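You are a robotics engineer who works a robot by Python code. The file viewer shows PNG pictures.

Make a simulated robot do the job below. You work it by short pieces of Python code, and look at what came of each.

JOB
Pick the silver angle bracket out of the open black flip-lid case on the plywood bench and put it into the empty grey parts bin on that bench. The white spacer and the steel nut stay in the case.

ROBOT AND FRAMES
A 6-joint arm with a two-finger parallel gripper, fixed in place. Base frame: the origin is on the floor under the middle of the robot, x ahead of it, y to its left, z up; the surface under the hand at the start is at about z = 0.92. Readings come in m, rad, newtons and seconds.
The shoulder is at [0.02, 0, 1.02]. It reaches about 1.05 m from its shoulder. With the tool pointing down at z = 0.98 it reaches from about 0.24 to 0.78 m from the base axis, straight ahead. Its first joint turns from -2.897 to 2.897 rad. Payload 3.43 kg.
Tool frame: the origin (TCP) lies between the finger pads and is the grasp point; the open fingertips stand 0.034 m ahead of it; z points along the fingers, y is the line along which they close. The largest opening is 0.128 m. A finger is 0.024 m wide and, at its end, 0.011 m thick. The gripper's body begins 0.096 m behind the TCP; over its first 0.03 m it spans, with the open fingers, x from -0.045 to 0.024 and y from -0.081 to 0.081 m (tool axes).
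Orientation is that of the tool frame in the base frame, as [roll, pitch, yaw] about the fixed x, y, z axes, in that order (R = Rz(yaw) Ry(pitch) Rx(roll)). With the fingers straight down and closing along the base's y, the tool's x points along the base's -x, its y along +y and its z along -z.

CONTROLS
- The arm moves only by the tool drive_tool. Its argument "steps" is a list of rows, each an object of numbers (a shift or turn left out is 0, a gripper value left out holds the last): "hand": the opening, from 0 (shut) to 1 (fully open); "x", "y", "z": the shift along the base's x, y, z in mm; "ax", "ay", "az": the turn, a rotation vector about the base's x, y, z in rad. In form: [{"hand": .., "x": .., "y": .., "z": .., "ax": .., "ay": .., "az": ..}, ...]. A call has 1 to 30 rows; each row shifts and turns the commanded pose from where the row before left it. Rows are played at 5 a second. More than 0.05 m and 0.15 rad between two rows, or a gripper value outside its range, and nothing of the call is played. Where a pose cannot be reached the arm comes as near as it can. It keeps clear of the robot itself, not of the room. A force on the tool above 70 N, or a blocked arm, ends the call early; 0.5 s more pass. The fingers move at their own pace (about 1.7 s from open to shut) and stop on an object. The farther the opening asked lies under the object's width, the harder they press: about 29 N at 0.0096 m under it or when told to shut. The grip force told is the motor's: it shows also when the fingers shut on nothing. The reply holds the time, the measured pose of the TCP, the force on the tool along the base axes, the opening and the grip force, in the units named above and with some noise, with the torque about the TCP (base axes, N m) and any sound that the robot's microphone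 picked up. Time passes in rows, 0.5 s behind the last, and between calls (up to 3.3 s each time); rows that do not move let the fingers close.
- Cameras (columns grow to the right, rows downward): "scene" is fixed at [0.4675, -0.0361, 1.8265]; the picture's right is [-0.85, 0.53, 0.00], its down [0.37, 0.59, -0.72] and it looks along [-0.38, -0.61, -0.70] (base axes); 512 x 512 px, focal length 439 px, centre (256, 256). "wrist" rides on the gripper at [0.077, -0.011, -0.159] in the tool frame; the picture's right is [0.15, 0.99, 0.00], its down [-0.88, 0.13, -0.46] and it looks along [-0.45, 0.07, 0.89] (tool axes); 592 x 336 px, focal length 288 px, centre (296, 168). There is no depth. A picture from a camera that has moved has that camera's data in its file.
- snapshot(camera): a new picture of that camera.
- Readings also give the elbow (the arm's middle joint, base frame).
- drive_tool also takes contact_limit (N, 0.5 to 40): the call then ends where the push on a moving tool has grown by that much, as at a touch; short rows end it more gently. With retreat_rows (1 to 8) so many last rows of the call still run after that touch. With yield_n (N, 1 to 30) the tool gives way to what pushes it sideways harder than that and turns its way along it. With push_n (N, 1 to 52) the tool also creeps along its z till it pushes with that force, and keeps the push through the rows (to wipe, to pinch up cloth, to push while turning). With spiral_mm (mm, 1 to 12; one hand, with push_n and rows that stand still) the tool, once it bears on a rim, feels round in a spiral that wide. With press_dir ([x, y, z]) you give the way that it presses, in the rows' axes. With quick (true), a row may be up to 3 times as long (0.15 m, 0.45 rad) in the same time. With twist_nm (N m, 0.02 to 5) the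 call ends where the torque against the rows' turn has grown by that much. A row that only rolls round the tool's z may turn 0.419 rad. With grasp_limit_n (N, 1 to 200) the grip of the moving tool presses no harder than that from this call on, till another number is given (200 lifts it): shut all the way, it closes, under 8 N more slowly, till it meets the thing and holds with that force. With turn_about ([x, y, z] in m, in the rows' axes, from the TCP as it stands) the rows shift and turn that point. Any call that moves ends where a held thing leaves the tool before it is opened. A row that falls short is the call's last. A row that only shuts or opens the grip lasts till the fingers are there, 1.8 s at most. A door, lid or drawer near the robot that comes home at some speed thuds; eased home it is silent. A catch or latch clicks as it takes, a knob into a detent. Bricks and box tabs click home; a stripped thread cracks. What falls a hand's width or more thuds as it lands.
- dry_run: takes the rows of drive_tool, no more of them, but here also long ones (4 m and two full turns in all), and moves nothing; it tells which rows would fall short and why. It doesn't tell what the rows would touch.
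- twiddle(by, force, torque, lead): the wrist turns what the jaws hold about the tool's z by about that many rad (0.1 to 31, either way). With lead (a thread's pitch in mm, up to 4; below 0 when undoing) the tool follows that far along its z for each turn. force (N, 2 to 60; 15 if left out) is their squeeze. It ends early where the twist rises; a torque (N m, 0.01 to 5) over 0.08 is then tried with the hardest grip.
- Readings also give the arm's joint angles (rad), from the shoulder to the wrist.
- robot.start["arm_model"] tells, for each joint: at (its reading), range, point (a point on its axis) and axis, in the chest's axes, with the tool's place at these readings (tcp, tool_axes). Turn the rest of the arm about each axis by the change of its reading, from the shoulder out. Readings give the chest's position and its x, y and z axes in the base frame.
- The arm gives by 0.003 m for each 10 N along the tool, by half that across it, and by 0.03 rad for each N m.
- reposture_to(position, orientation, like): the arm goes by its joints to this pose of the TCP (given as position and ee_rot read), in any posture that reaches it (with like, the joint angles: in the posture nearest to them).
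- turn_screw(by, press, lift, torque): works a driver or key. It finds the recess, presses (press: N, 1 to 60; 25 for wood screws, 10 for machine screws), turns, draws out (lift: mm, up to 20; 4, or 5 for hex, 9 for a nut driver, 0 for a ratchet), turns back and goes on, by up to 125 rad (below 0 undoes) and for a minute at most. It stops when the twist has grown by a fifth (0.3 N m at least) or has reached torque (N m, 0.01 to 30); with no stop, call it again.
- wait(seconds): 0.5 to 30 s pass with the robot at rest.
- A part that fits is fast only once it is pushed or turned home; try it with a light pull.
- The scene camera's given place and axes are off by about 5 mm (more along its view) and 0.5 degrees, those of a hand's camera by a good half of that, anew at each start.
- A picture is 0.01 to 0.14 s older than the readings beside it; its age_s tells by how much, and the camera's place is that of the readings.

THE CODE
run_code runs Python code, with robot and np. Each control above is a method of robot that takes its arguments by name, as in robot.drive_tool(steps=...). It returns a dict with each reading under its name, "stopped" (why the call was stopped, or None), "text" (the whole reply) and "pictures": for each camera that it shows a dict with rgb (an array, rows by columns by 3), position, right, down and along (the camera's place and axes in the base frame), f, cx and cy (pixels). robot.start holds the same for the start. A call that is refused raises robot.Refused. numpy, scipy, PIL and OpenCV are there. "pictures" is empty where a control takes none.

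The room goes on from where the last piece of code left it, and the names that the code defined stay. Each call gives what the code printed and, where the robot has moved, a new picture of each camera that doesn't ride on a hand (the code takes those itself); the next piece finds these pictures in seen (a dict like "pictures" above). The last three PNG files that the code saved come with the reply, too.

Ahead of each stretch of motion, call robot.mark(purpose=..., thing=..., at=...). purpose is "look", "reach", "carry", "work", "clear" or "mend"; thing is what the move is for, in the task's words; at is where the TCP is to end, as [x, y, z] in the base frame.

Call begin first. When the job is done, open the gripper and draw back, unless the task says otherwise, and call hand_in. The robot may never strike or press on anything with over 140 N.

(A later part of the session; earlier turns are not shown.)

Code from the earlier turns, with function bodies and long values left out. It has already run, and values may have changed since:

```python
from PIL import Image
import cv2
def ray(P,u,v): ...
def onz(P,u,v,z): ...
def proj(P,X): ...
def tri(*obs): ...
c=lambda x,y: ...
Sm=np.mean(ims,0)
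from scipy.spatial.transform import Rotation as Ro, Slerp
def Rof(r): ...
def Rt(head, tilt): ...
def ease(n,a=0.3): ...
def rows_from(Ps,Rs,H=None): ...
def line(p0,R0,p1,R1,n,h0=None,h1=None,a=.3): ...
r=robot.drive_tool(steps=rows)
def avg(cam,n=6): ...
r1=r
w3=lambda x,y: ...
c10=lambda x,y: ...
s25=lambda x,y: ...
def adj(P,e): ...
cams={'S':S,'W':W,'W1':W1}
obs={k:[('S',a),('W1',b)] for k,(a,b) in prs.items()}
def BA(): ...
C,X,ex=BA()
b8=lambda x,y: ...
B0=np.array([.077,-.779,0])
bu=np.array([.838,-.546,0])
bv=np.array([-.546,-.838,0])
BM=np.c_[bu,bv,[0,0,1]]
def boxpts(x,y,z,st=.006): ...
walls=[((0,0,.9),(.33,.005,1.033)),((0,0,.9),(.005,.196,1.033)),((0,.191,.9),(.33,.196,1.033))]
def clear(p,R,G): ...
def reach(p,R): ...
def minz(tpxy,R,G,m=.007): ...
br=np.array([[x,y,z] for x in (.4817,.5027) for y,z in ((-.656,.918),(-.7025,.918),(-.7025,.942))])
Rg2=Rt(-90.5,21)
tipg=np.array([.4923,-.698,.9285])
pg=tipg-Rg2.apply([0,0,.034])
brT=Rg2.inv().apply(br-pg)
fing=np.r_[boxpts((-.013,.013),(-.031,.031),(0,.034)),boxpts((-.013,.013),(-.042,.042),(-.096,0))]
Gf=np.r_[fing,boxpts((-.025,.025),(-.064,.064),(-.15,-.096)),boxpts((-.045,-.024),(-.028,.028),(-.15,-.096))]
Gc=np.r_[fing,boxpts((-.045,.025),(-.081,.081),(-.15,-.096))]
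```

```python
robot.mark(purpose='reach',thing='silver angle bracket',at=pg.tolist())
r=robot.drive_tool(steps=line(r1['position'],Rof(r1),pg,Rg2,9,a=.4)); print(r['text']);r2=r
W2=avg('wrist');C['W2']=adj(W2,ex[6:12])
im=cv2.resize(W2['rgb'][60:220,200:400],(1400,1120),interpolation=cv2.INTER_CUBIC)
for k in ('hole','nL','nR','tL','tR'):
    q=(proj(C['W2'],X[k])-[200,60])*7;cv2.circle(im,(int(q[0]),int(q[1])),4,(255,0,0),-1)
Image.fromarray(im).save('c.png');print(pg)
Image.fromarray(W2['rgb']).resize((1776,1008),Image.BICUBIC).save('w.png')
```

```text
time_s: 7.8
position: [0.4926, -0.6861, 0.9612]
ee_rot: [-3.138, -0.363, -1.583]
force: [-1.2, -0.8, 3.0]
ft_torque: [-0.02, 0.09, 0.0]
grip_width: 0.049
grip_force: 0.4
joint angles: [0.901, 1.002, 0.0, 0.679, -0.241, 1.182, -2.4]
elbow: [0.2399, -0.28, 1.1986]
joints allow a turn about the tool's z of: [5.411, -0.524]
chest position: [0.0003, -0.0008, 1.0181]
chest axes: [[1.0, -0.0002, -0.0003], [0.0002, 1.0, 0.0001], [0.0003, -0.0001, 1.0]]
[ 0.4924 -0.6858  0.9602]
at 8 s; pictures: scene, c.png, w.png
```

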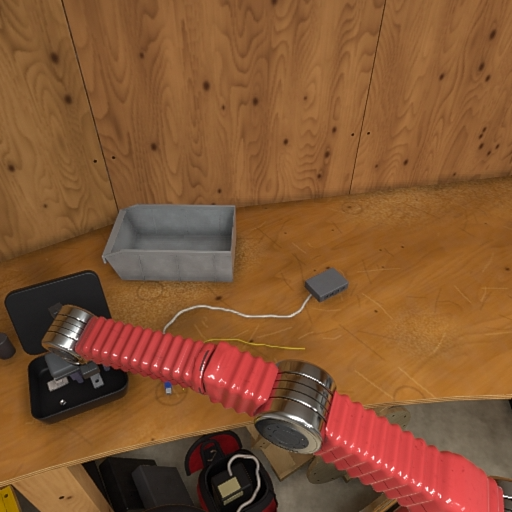

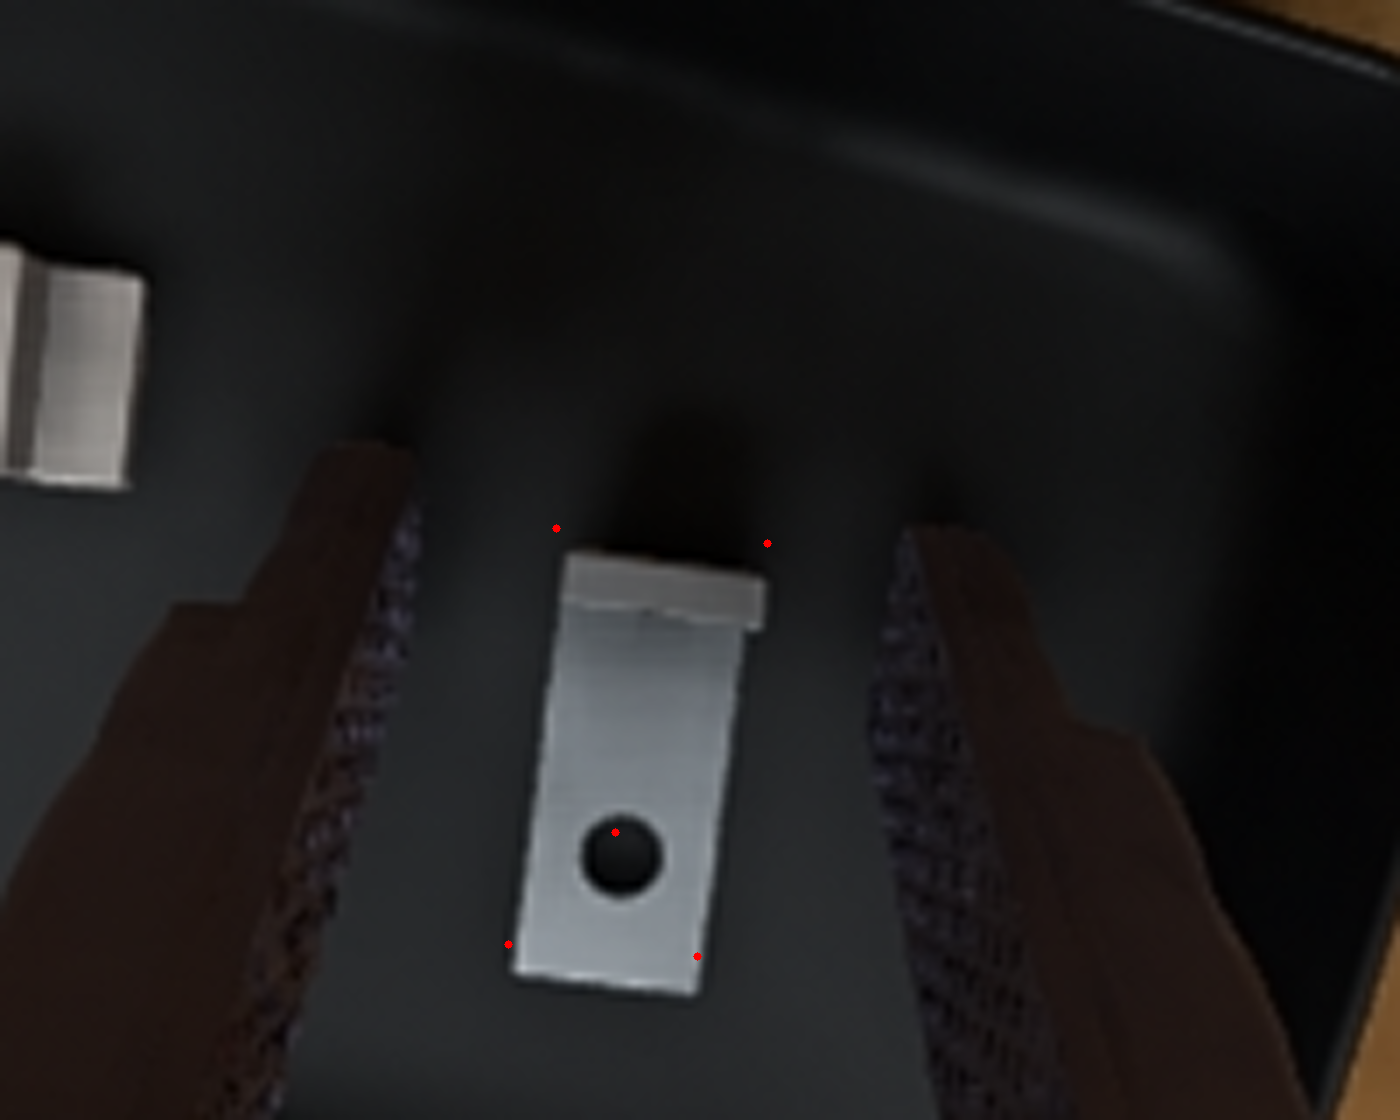

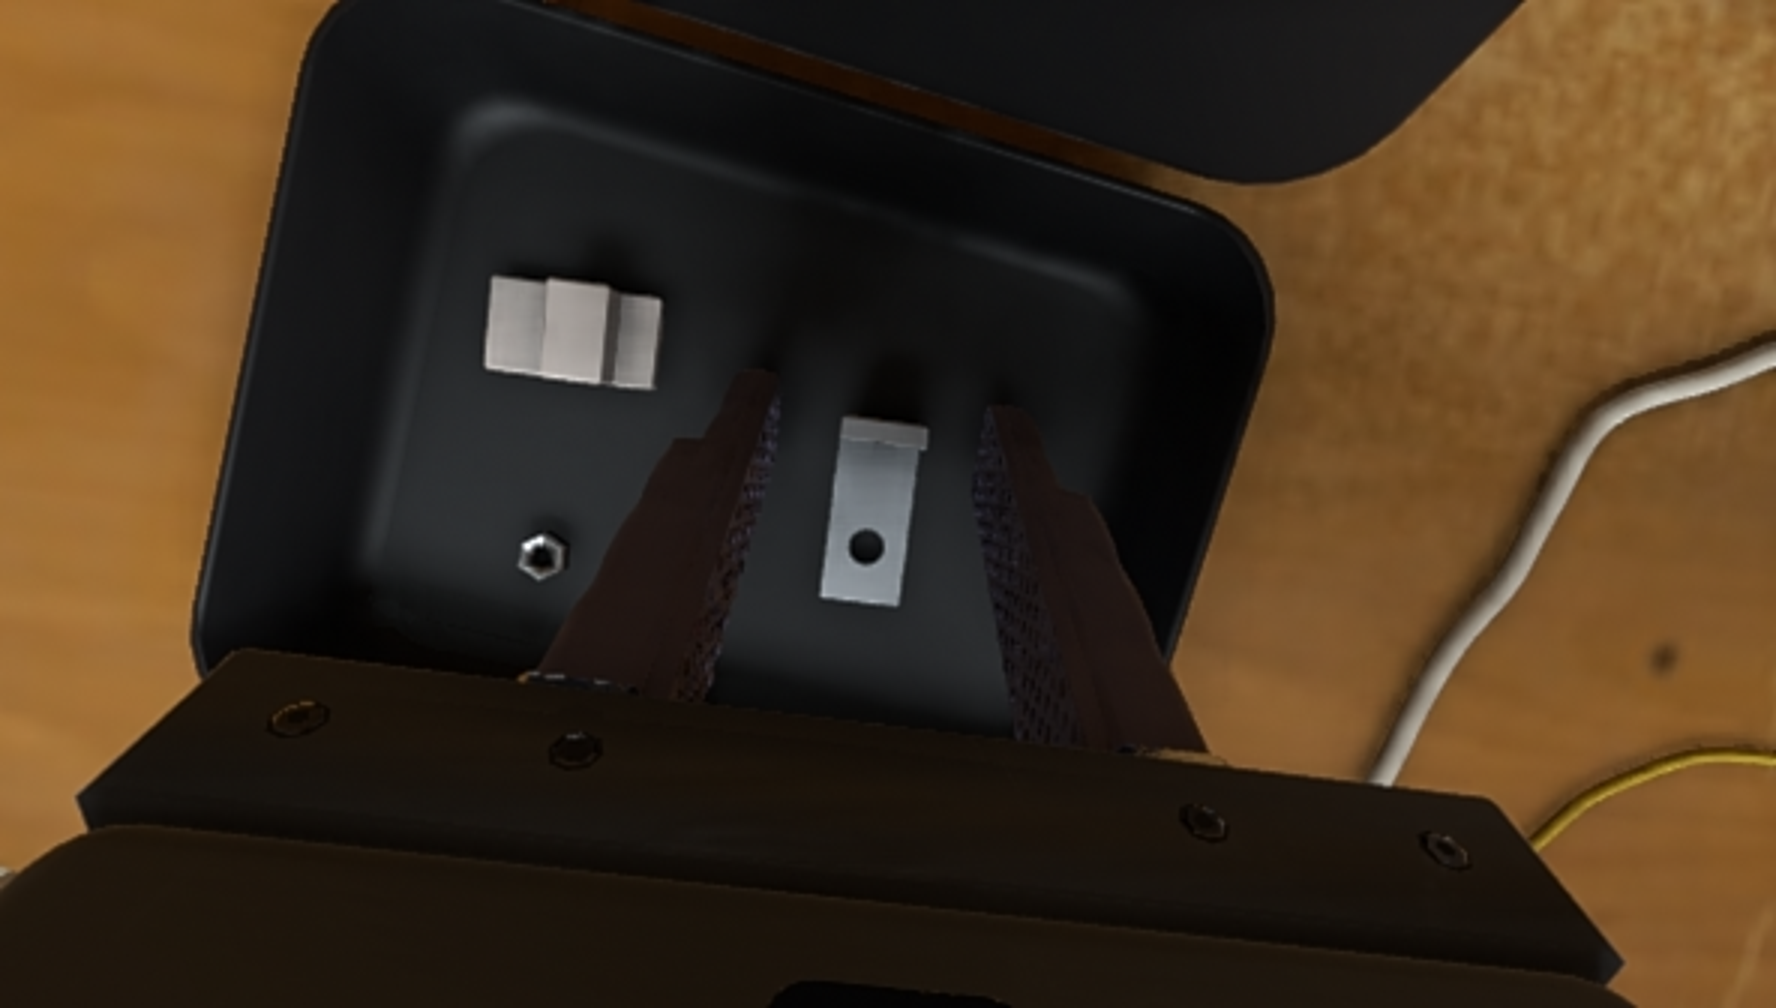

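```python
s=robot.snapshot(camera='wrist');print(s['text'])
if 'force' in s: print(np.mean([robot.snapshot(camera='wrist')['force'] for i in range(6)],0))
cams['W2']=W2;c7=lambda x,y:(200+x/7,60+y/7);d10=lambda x,y:(230+x/10,70+y/10)
for k,a,b in [('hole',d10(697,555),c7(621,856)),('nL',d10(586,683),c7(512,973)),('nR',d10(779,700),c7(697,994)),('tL',d10(649,200),c7(567,551)),('tR',d10(853,226),c7(768,575)),
  ('nut',w3(669,381),w3(542,556)),('spTL',w3(683,178),w3(547,278)),('spTR',w3(725,181),w3(610,285)),('spL',w3(638,182),w3(491,275)),('knot2',w3(1480,467),w3(1664,658))]:
    obs[k]=[obs[k][0],('W1',a),('W2',b)];print(k,tri((C['W1'],*a),(C['W2'],*b)))
C,X,ex=BA()
```

```text
taken
hole (array([ 0.4925, -0.6691,  0.9307]), [array([0.5018, 0.0969]), array([-0.685 , -0.1381])])
nL (array([ 0.5023, -0.6547,  0.9279]), [array([0.4582, 0.1134]), array([-0.6206, -0.1488])])
nR (array([ 0.4824, -0.6553,  0.9306]), [array([0.2975, 0.0421]), array([-0.3938, -0.0579])])
tL (array([ 0.5021, -0.7003,  0.9493]), [array([0.7259, 0.2012]), array([-1.0459, -0.2995])])
tR (array([ 0.4827, -0.7004,  0.9501]), [array([0.3113, 0.0331]), array([-0.4328, -0.066 ])])
nut (array([ 0.57  , -0.6576,  0.9302]), [array([0.624 , 0.3792]), array([-0.9109, -0.4688])])
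spTL (array([ 0.5703, -0.7223,  0.9414]), [array([0.5276, 0.5166]), array([-0.8324, -0.7326])])
spTR (array([ 0.5563, -0.7225,  0.9433]), [array([0.7712, 0.6667]), array([-1.1945, -0.9384])])
spL (array([ 0.5876, -0.7225,  0.9287]), [array([0.5342, 0.5617]), array([-0.844 , -0.7814])])
knot2 (array([ 0.2744, -0.6636,  0.923 ]), [array([-0.0499,  0.0063]), array([0.0973, 0.0158])])
cost 19.83711848337364 [-0.0019 -0.0037  0.0095  0.0005  0.0034 -0.0036  0.0013 -0.0035 -0.0029
 -0.0088  0.0014 -0.0014  0.917 ] 0.001503669161830809
hole [ 0.492  -0.6682  0.9265] [0.0006 0.0007 0.0023]
nL [ 0.5021 -0.6537  0.9246] [0.0006 0.0007 0.0022]
nR [ 0.4813 -0.6537  0.9232] [0.0007 0.0007 0.0022]
tL [ 0.5019 -0.7002  0.9453] [0.0006 0.0007 0.0025]
tR [ 0.4816 -0.7005  0.9437] [0.0006 0.0007 0.0025]
nut [ 0.5704 -0.6568  0.928 ] [0.0008 0.0007 0.0022]
spTL [ 0.5702 -0.722   0.9412] [0.0009 0.0008 0.0026]
spTR [ 0.5564 -0.7224  0.9411] [0.0008 0.0008 0.0027]
spL [ 0.5881 -0.7223  0.9266] [0.001  0.0008 0.0026]
knot [ 0.1672 -0.5371  0.9169] [0.0011 0.001  0.0015]
knot2 [ 0.2676 -0.6622  0.9172] [0.001  0.0008 0.0015]
yel [ 0.335  -0.5483  0.919 ] [0.0011 0.001  0.0023]
usb [ 0.3672 -0.5548  0.9248] [0.001  0.001  0.0023]
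k3 [-0.1897 -0.4881  0.917 ] [0.0014 0.0014 0.0016]
k4 [-0.1826 -0.6771  0.9171] [0.0014 0.0017 0.0016]
y2 [ 0.0393 -0.4912  0.9222] [0.0014 0.0015 0.0026]
k6 [-0.1444 -0.6906  0.917 ] [0.0014 0.0017 0.0016]
[ 1.1969  1.2035 -0.5969  0.4399 -0.0008 -0.9487 -0.1618 -1.9341 -0.7409
 -0.545  -0.2842 -1.0925]
at 8 s; pictures: none, as the robot has not moved
```

```python
robot.mark(purpose='reach',thing='silver angle bracket',at=(np.array(r2['position'])+[0,0,.004]).tolist())
r=robot.drive_tool(steps=[dict(z=4.5,hand=.3),dict(hand=0)]); print(r['text']);r3=r
W3=avg('wrist')
Image.fromarray(W3['rgb']).resize((1776,1008),Image.BICUBIC).save('w.png')
```

```text
time_s: 8.8
position: [0.4929, -0.6856, 0.9642]
ee_rot: [-3.138, -0.362, -1.581]
force: [0.3, -0.3, 0.8]
ft_torque: [0.02, 0.0, 0.02]
grip_width: 0.0193
grip_force: 28.8
joint angles: [0.901, 1.005, 0.0, 0.665, -0.241, 1.194, -2.403]
elbow: [0.2402, -0.2795, 1.1947]
joints allow a turn about the tool's z of: [5.411, -0.524]
chest position: [0.0003, -0.0008, 1.0181]
chest axes: [[1.0, -0.0002, -0.0003], [0.0002, 1.0, 0.0], [0.0003, 0.0, 1.0]]
at 9 s; pictures: scene, w.png
```

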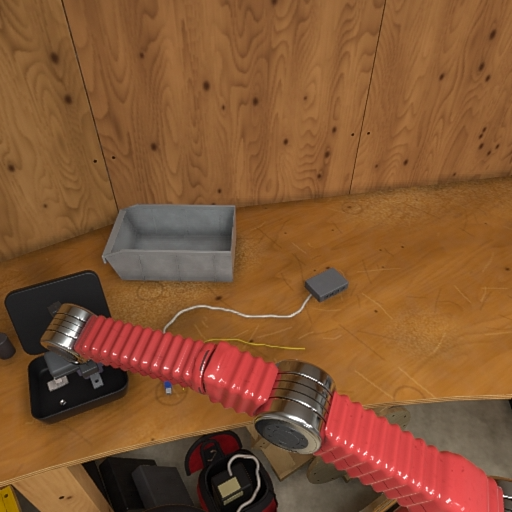

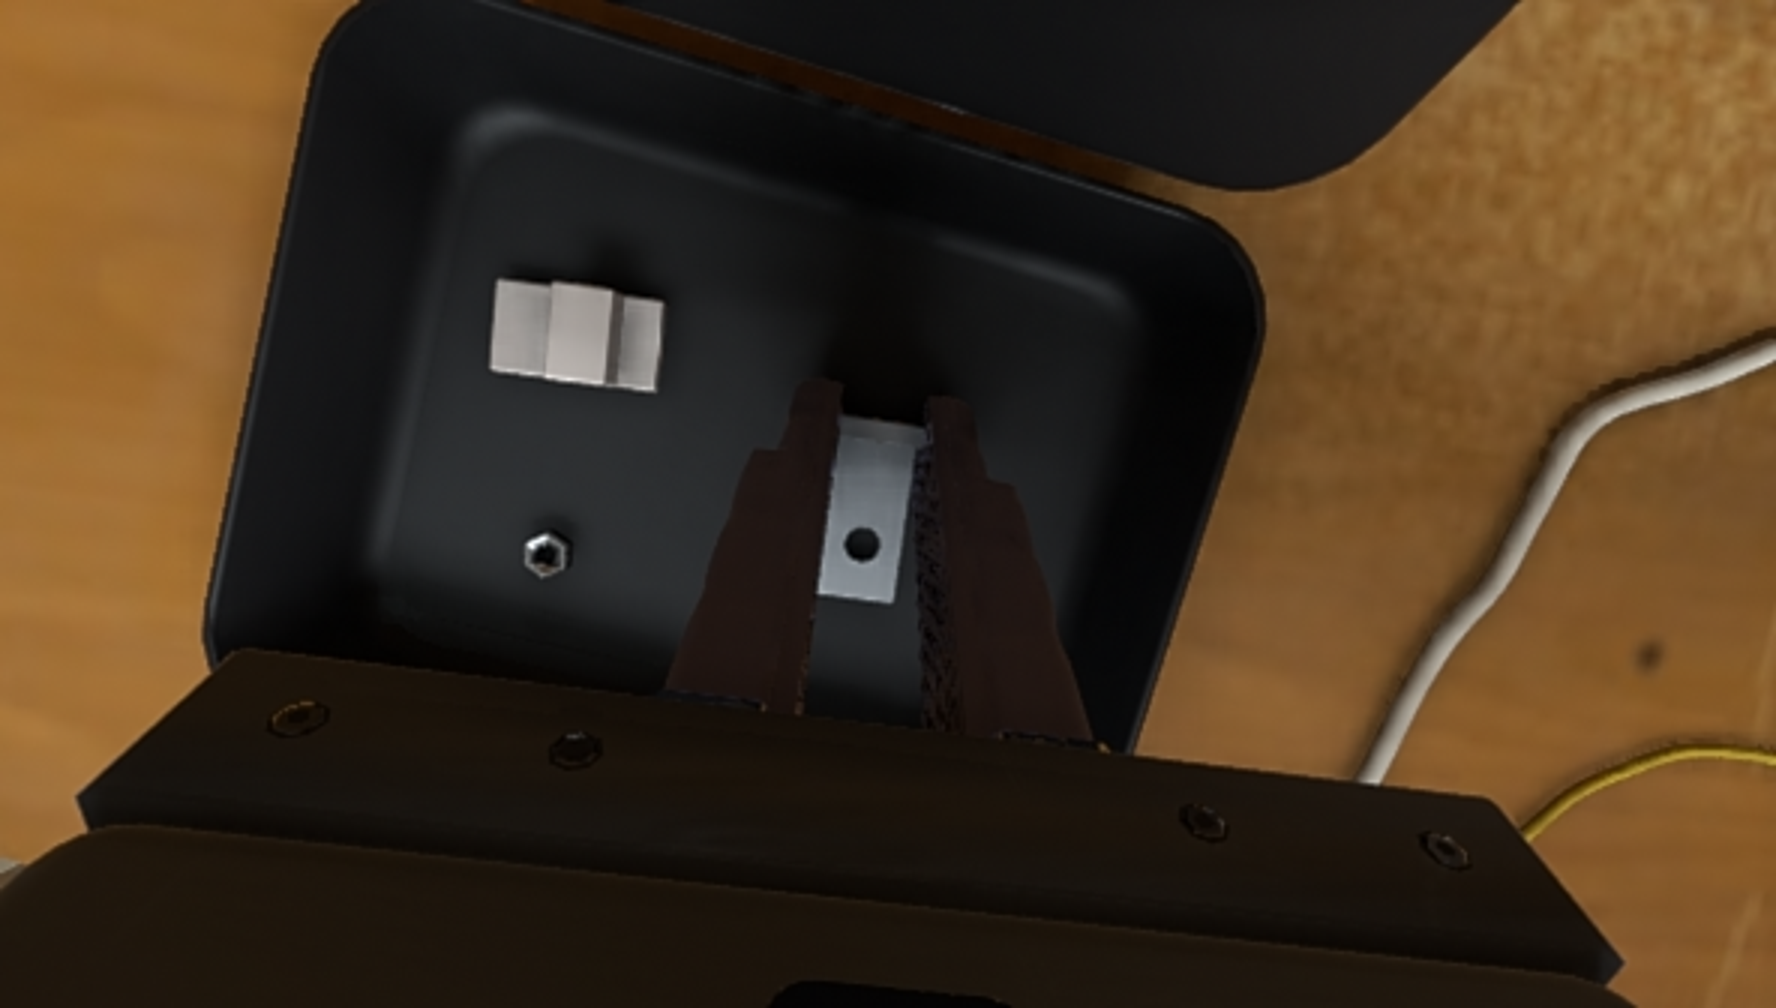

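```python
zb=.918
print('botNL',onz(C['S'],*b8(255,718),zb),'botNR',onz(C['S'],*b8(1142,735),zb),onz(C['W'],51,173.3,zb))
for z in (1.03,1.04): print(z,[onz(C['S'],*b8(*q),z)[:2] for q in [(1127,492),(1163,123),(380,114),(250,478)]])
from math import comb
def bez(ctrl,R0,R1,n,a=.3,h=None):
    ctrl=np.array(ctrl);m=len(ctrl)-1;t=np.linspace(0,1,400)
    B=sum(comb(m,i)*((1-t)**(m-i)*t**i)[:,None]*ctrl[i] for i in range(m+1))
    L=np.r_[0,np.cumsum(np.linalg.norm(np.diff(B,axis=0),axis=1))];s=ease(n,a)
    T=np.c_[[np.interp(s*L[-1],L,B[:,i]) for i in range(3)]].T
    Rs=Slerp([0,1],Ro.concatenate([R0,R1]))(s);Ps=T-Rs.apply([0,0,.034])
    return rows_from(Ps,Rs,None if h is None else h(s)),Ps,Rs,T
tipof=lambda r:np.array(r['position'])+Rof(r).apply([0,0,.034])
br=np.array([[x,y,z] for x in (.4825,.5025) for y,z in ((-.654,.924),(-.7005,.924),(-.7005,.948))])
brT=Rof(r3).inv().apply(br-r3['position'])
Rp=Rt(-108,30)*Ro.from_euler('z',15,degrees=True)
t0=tipof(r3);hov=np.array([.115,-.865,1.075])
rows,Ps,Rs,T=bez([t0,t0+[0,.035,.16],[.25,-.70,1.13],hov],Rof(r3),Rp,20)
for p_,R_,t_ in zip(Ps,Rs,T): print(t_,round(reach(p_,R_),3),round(clear(p_,R_,np.r_[Gc,brT]),3))
print(robot.dry_run(steps=rows)['text'])
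```

```text
botNL [ 0.3357 -0.9453  0.918 ] botNR [ 0.077  -0.7751  0.918 ] [ 0.0785 -0.7768  0.918 ]
1.03 [array([ 0.0755, -0.7802]), array([-0.033 , -0.9433]), array([ 0.2086, -1.0991]), array([ 0.3161, -0.9373])]
1.04 [array([ 0.0804, -0.7709]), array([-0.0267, -0.932 ]), array([ 0.2118, -1.0858]), array([ 0.3179, -0.926 ])]
[ 0.4929 -0.6976  0.9324] 0.782 0.268
[ 0.4928 -0.6967  0.9366] 0.782 0.269
[ 0.492  -0.6942  0.949 ] 0.782 0.271
[ 0.4884 -0.6906  0.9686] 0.782 0.273
[ 0.4793 -0.6873  0.993 ] 0.78 0.271
[ 0.4629 -0.6857  1.0187] 0.777 0.264
[ 0.4397 -0.6868  1.0419] 0.771 0.252
[ 0.4125 -0.691   1.0603] 0.766 0.236
[ 0.3833 -0.6978  1.0744] 0.761 0.218
[ 0.3531 -0.7068  1.0847] 0.756 0.198
[ 0.3227 -0.7179  1.0919] 0.753 0.176
[ 0.2926 -0.7309  1.0964] 0.752 0.154
[ 0.263  -0.7457  1.0985] 0.753 0.131
[ 0.2343 -0.7623  1.0985] 0.756 0.107
[ 0.2066 -0.7805  1.0967] 0.761 0.084
[ 0.1806 -0.8002  1.0932] 0.768 0.061
[ 0.1576 -0.82    1.0885] 0.777 0.047
[ 0.1391 -0.838   1.0835] 0.786 0.041
[ 0.1257 -0.8524  1.0791] 0.794 0.031
[ 0.1177 -0.8618  1.0761] 0.8 0.027
[ 0.115 -0.865  1.075] 0.802 0.027
every row is in reach
at 9 s; pictures: scene
```

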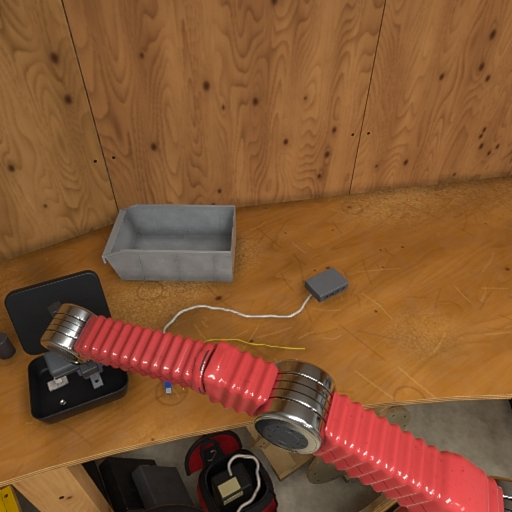

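```python
Rh=Rt(-106,33)*Ro.from_euler('z',15,degrees=True);hov=np.array([.105,-.858,1.072])
rows,Ps,Rs,T=bez([t0,t0+[0,.035,.16],[.25,-.70,1.14],hov],Rof(r3),Rh,20)
mr=max(reach(a,b) for a,b in zip(Ps,Rs));mc=min(clear(a,b,np.r_[Gc,brT]) for a,b in zip(Ps,Rs));d=robot.dry_run(steps=rows)['text'];print(mr,mc,d)
assert mr<.795 and mc>.02 and 'every row' in d
robot.mark(purpose='carry',thing='silver angle bracket',at=Ps[-1].tolist())
r=robot.drive_tool(steps=rows);print(r['text'],Ps[-1]);r4=r
W4=avg('wrist');S4=avg('scene')
Image.fromarray(W4['rgb']).resize((1776,1008),Image.BICUBIC).save('w.png')
Image.fromarray(S4['rgb'][130:310,90:290]).resize((1200,1080),Image.BICUBIC).save('c.png')
```

```text
0.7822126270754031 0.02160836113110703 every row is in reach
time_s: 13.0
position: [0.1103, -0.838, 1.1002]
ee_rot: [-2.978, -0.559, -2.154]
force: [0.4, 0.0, -0.2]
ft_torque: [0.01, 0.03, 0.0]
grip_width: 0.0
grip_force: 20.7
joint angles: [1.391, 0.81, 0.0, 0.744, -0.281, 1.073, -2.356]
elbow: [0.0745, -0.3129, 1.264]
joints allow a turn about the tool's z of: [5.236, -0.524]
chest position: [0.0001, -0.0008, 1.0181]
chest axes: [[1.0, -0.0001, -0.0001], [0.0001, 1.0, 0.0001], [0.0001, -0.0001, 1.0]]
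heard: thud
stopped in row 20: the held thing left the tool; the commanded pose is now the measured one [ 0.1101 -0.8402  1.1005]
at 13 s; pictures: scene, w.png, c.png
```

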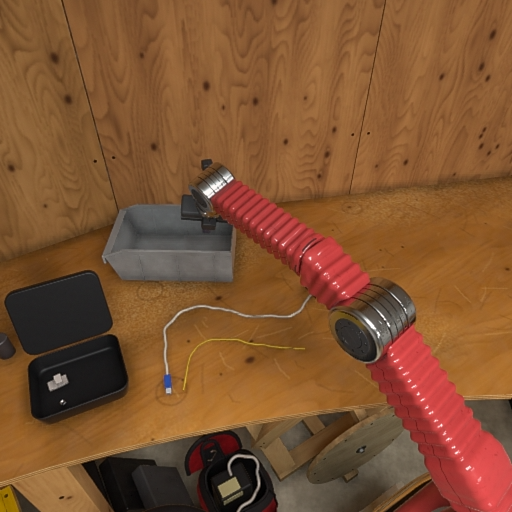

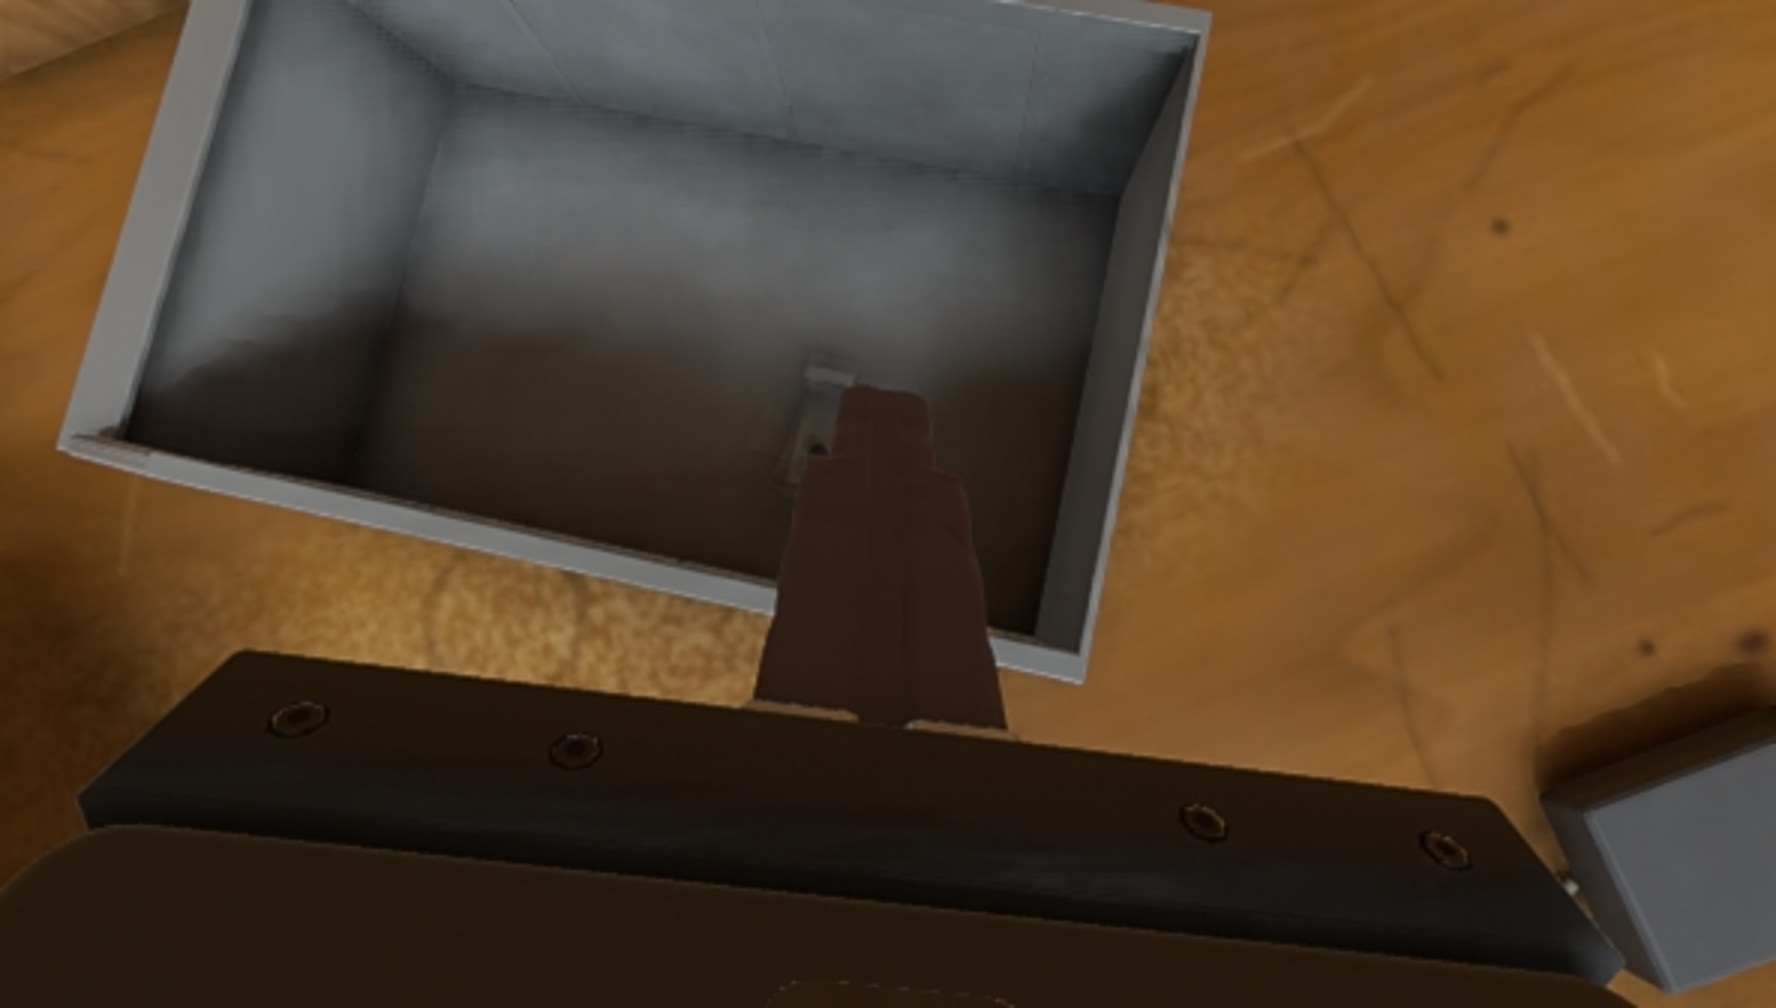

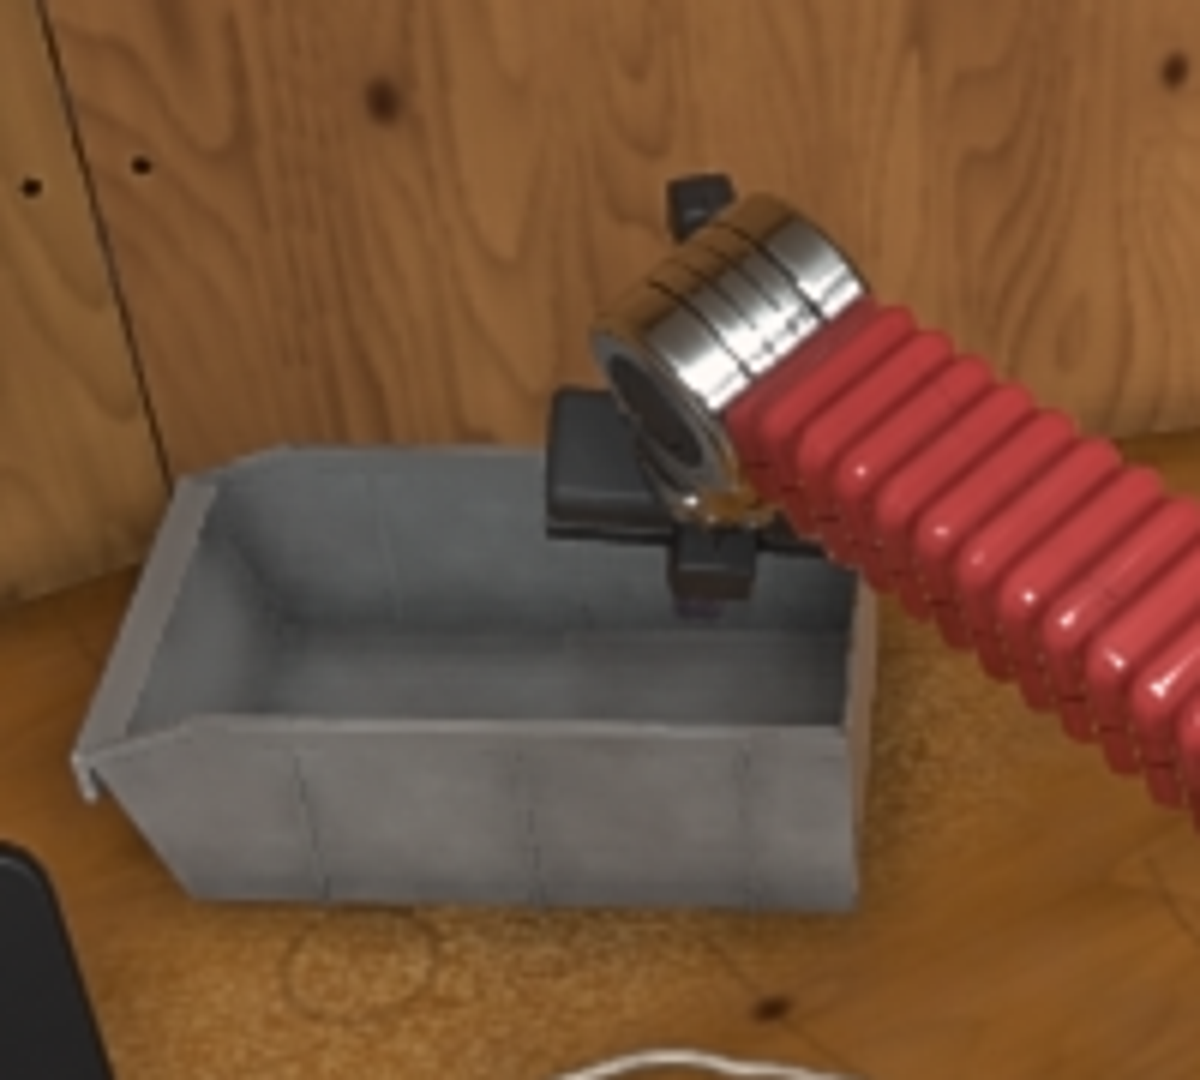

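```python
W5=avg('wrist');C['W5']=adj(W5,ex[6:12])
Image.fromarray((255*np.clip(W5['rgb'][90:200,220:350]/130.,0,1)**.8).astype(np.uint8)).resize((1170,990),Image.BICUBIC).save('c.png')
for q in (w3(817,448),w3(830,375)):
    x=onz(C['W5'],*q,.928);print(x,(x-B0)@BM)
```

```text
[ 0.1328 -0.8865  0.928 ] [0.1055 0.0596 0.928 ]
[ 0.1169 -0.9134  0.928 ] [0.1068 0.0908 0.928 ]
at 13 s; pictures: c.png
```

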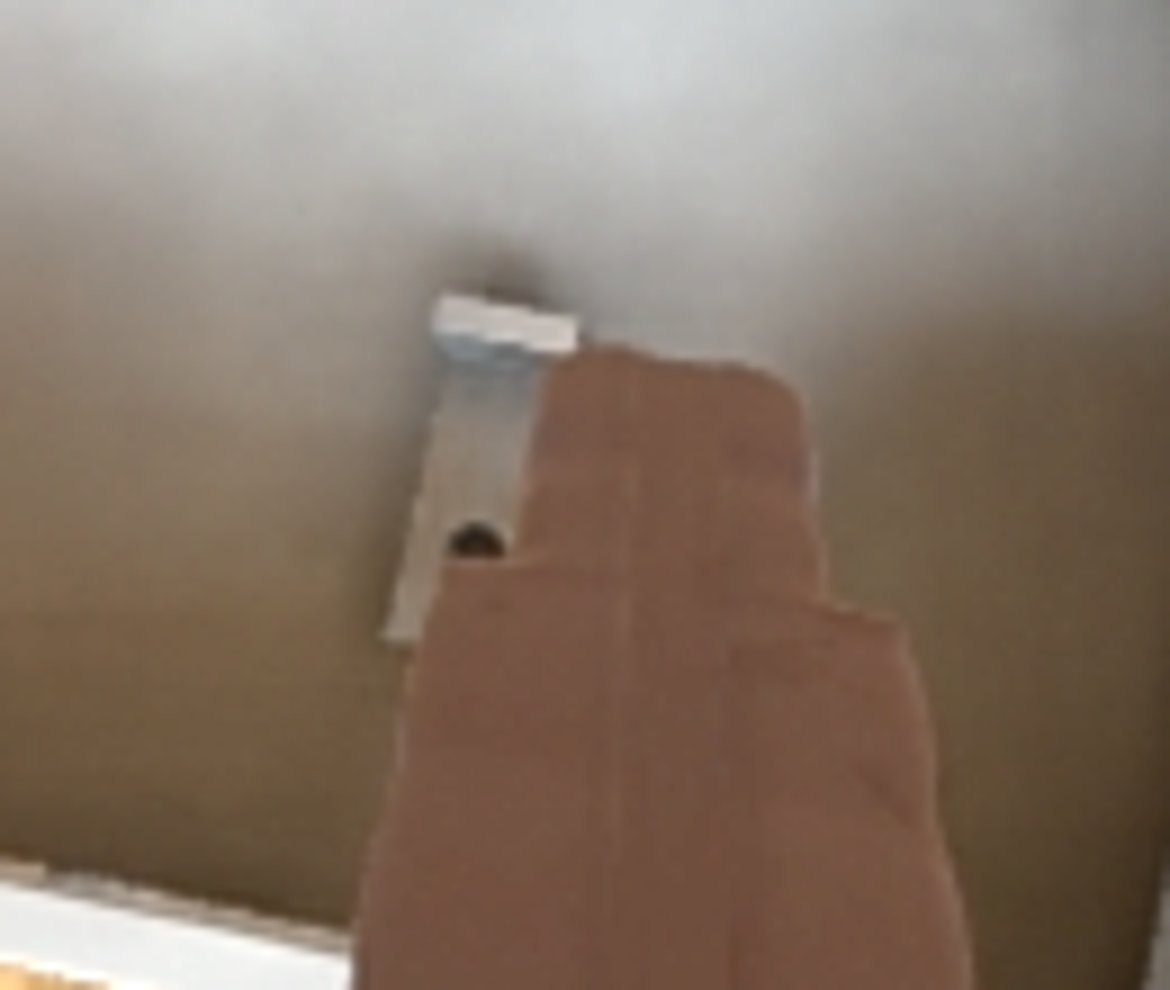

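```python
pe=np.array(r4['position'])+[0,.11,.09]
robot.mark(purpose='clear',thing='grey parts bin',at=pe.tolist())
r=robot.drive_tool(steps=line(r4['position'],Rof(r4),pe,Rof(r4),9,.3,1));print(r['text'])
W6=avg('wrist');S6=avg('scene')
Image.fromarray(W6['rgb']).resize((1776,1008),Image.BICUBIC).save('w.png')
Image.fromarray(np.hstack([Sm[190:430,0:250].astype(np.uint8),S6['rgb'][190:430,0:250]])).resize((1750,840),Image.BICUBIC).save('c.png')
```

```text
time_s: 15.6
position: [0.1104, -0.7276, 1.1906]
ee_rot: [-2.975, -0.562, -2.153]
force: [0.3, 0.5, 0.6]
ft_torque: [0.03, 0.03, 0.0]
grip_width: 0.1279
grip_force: 0.0
joint angles: [1.358, 0.44, 0.0, 1.136, -0.3, 1.056, -2.316]
elbow: [0.0622, -0.2013, 1.3627]
joints allow a turn about the tool's z of: [5.236, -0.698]
chest position: [0.0001, -0.0008, 1.0181]
chest axes: [[1.0, 0.0, -0.0001], [0.0, 1.0, 0.0], [0.0001, 0.0, 1.0]]
at 16 s; pictures: scene, w.png, c.png
```

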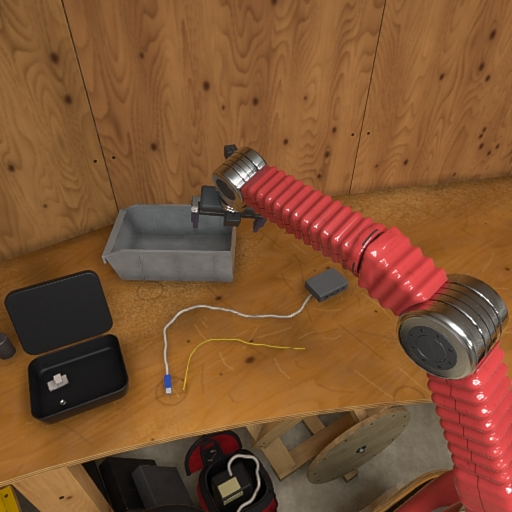

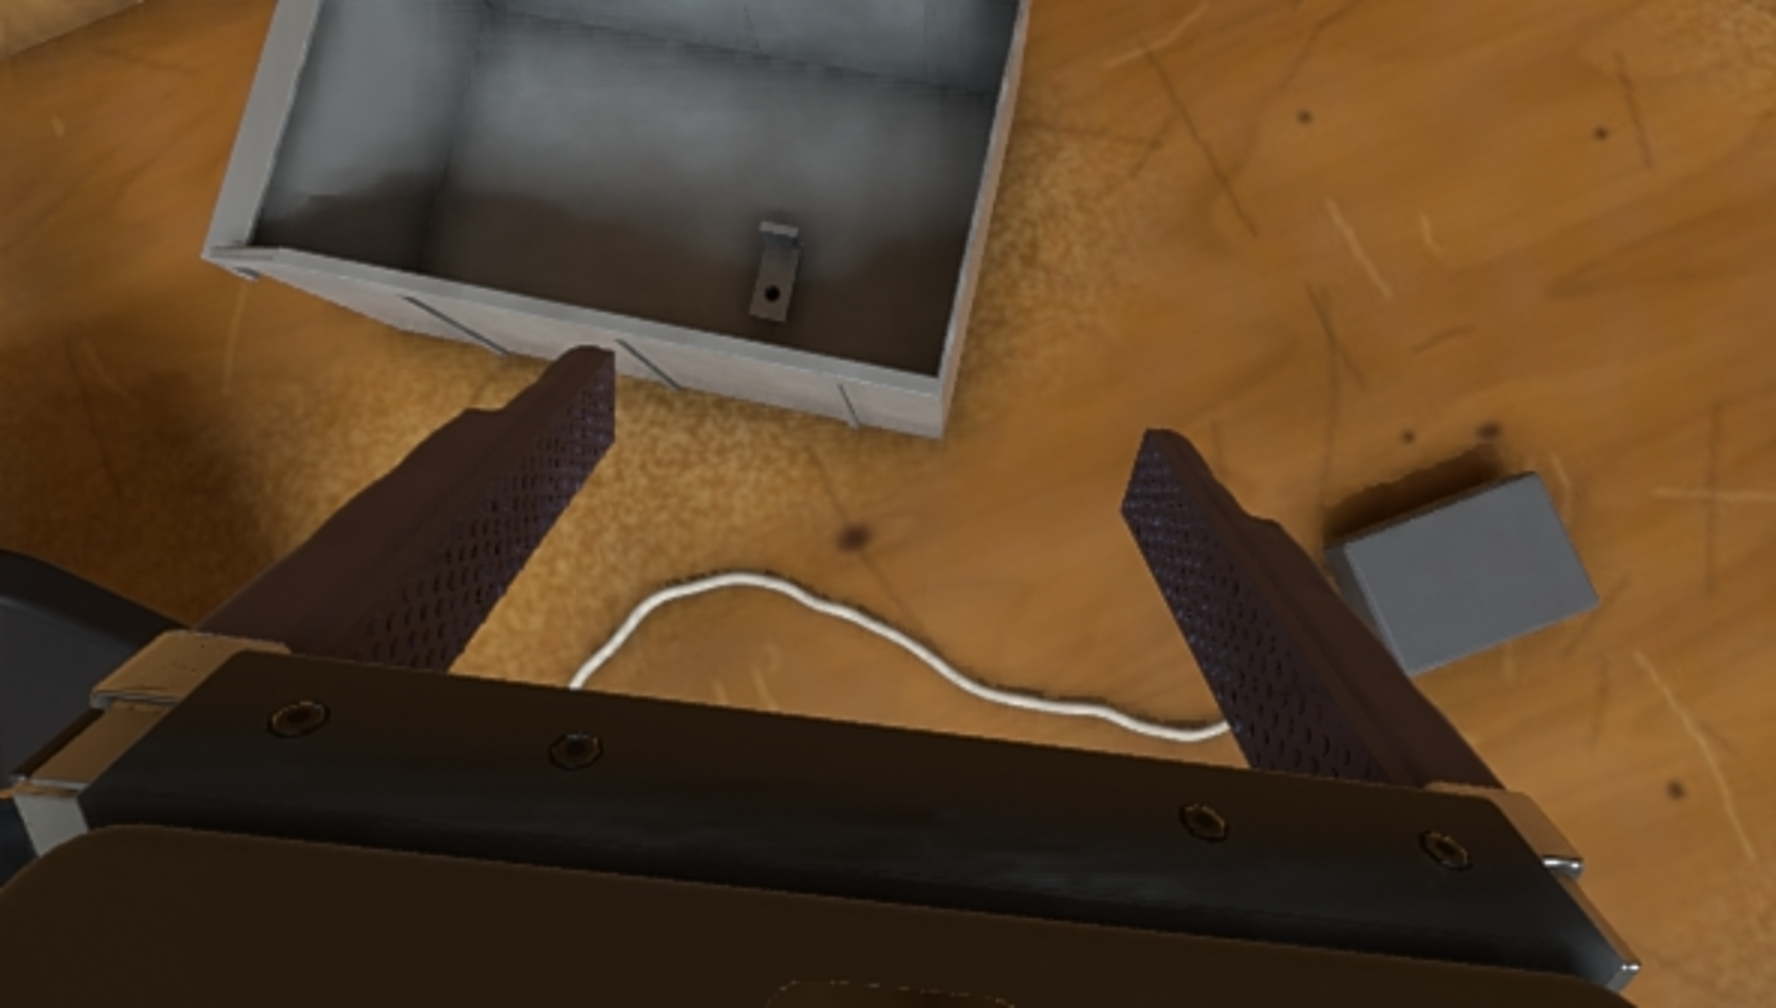

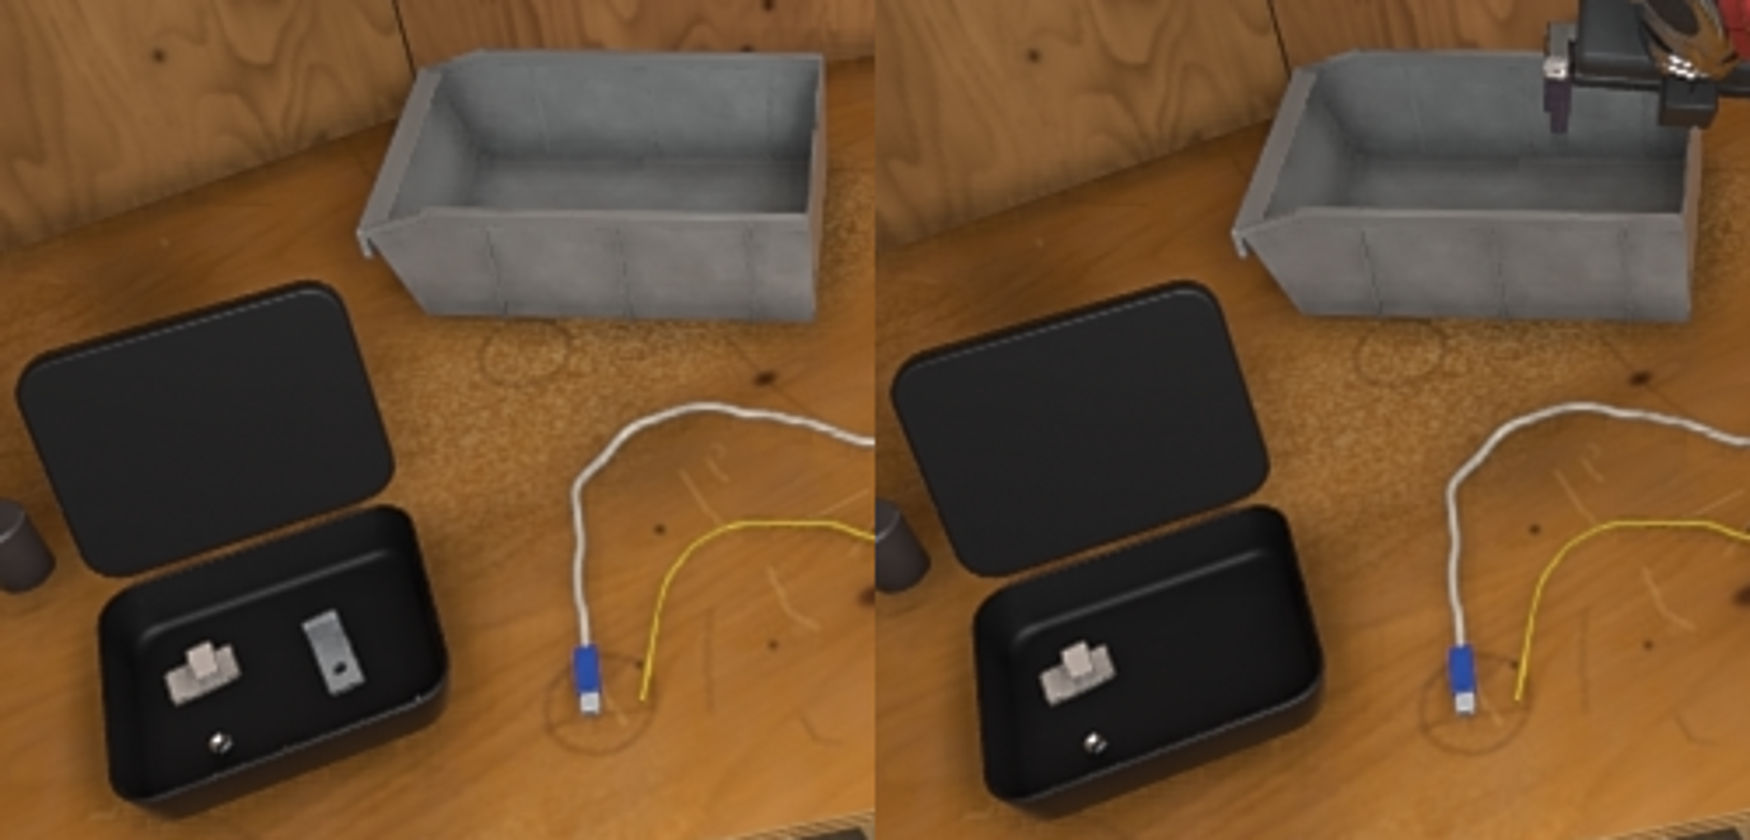

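Request:
hand_in()

```text
Handed in.
```

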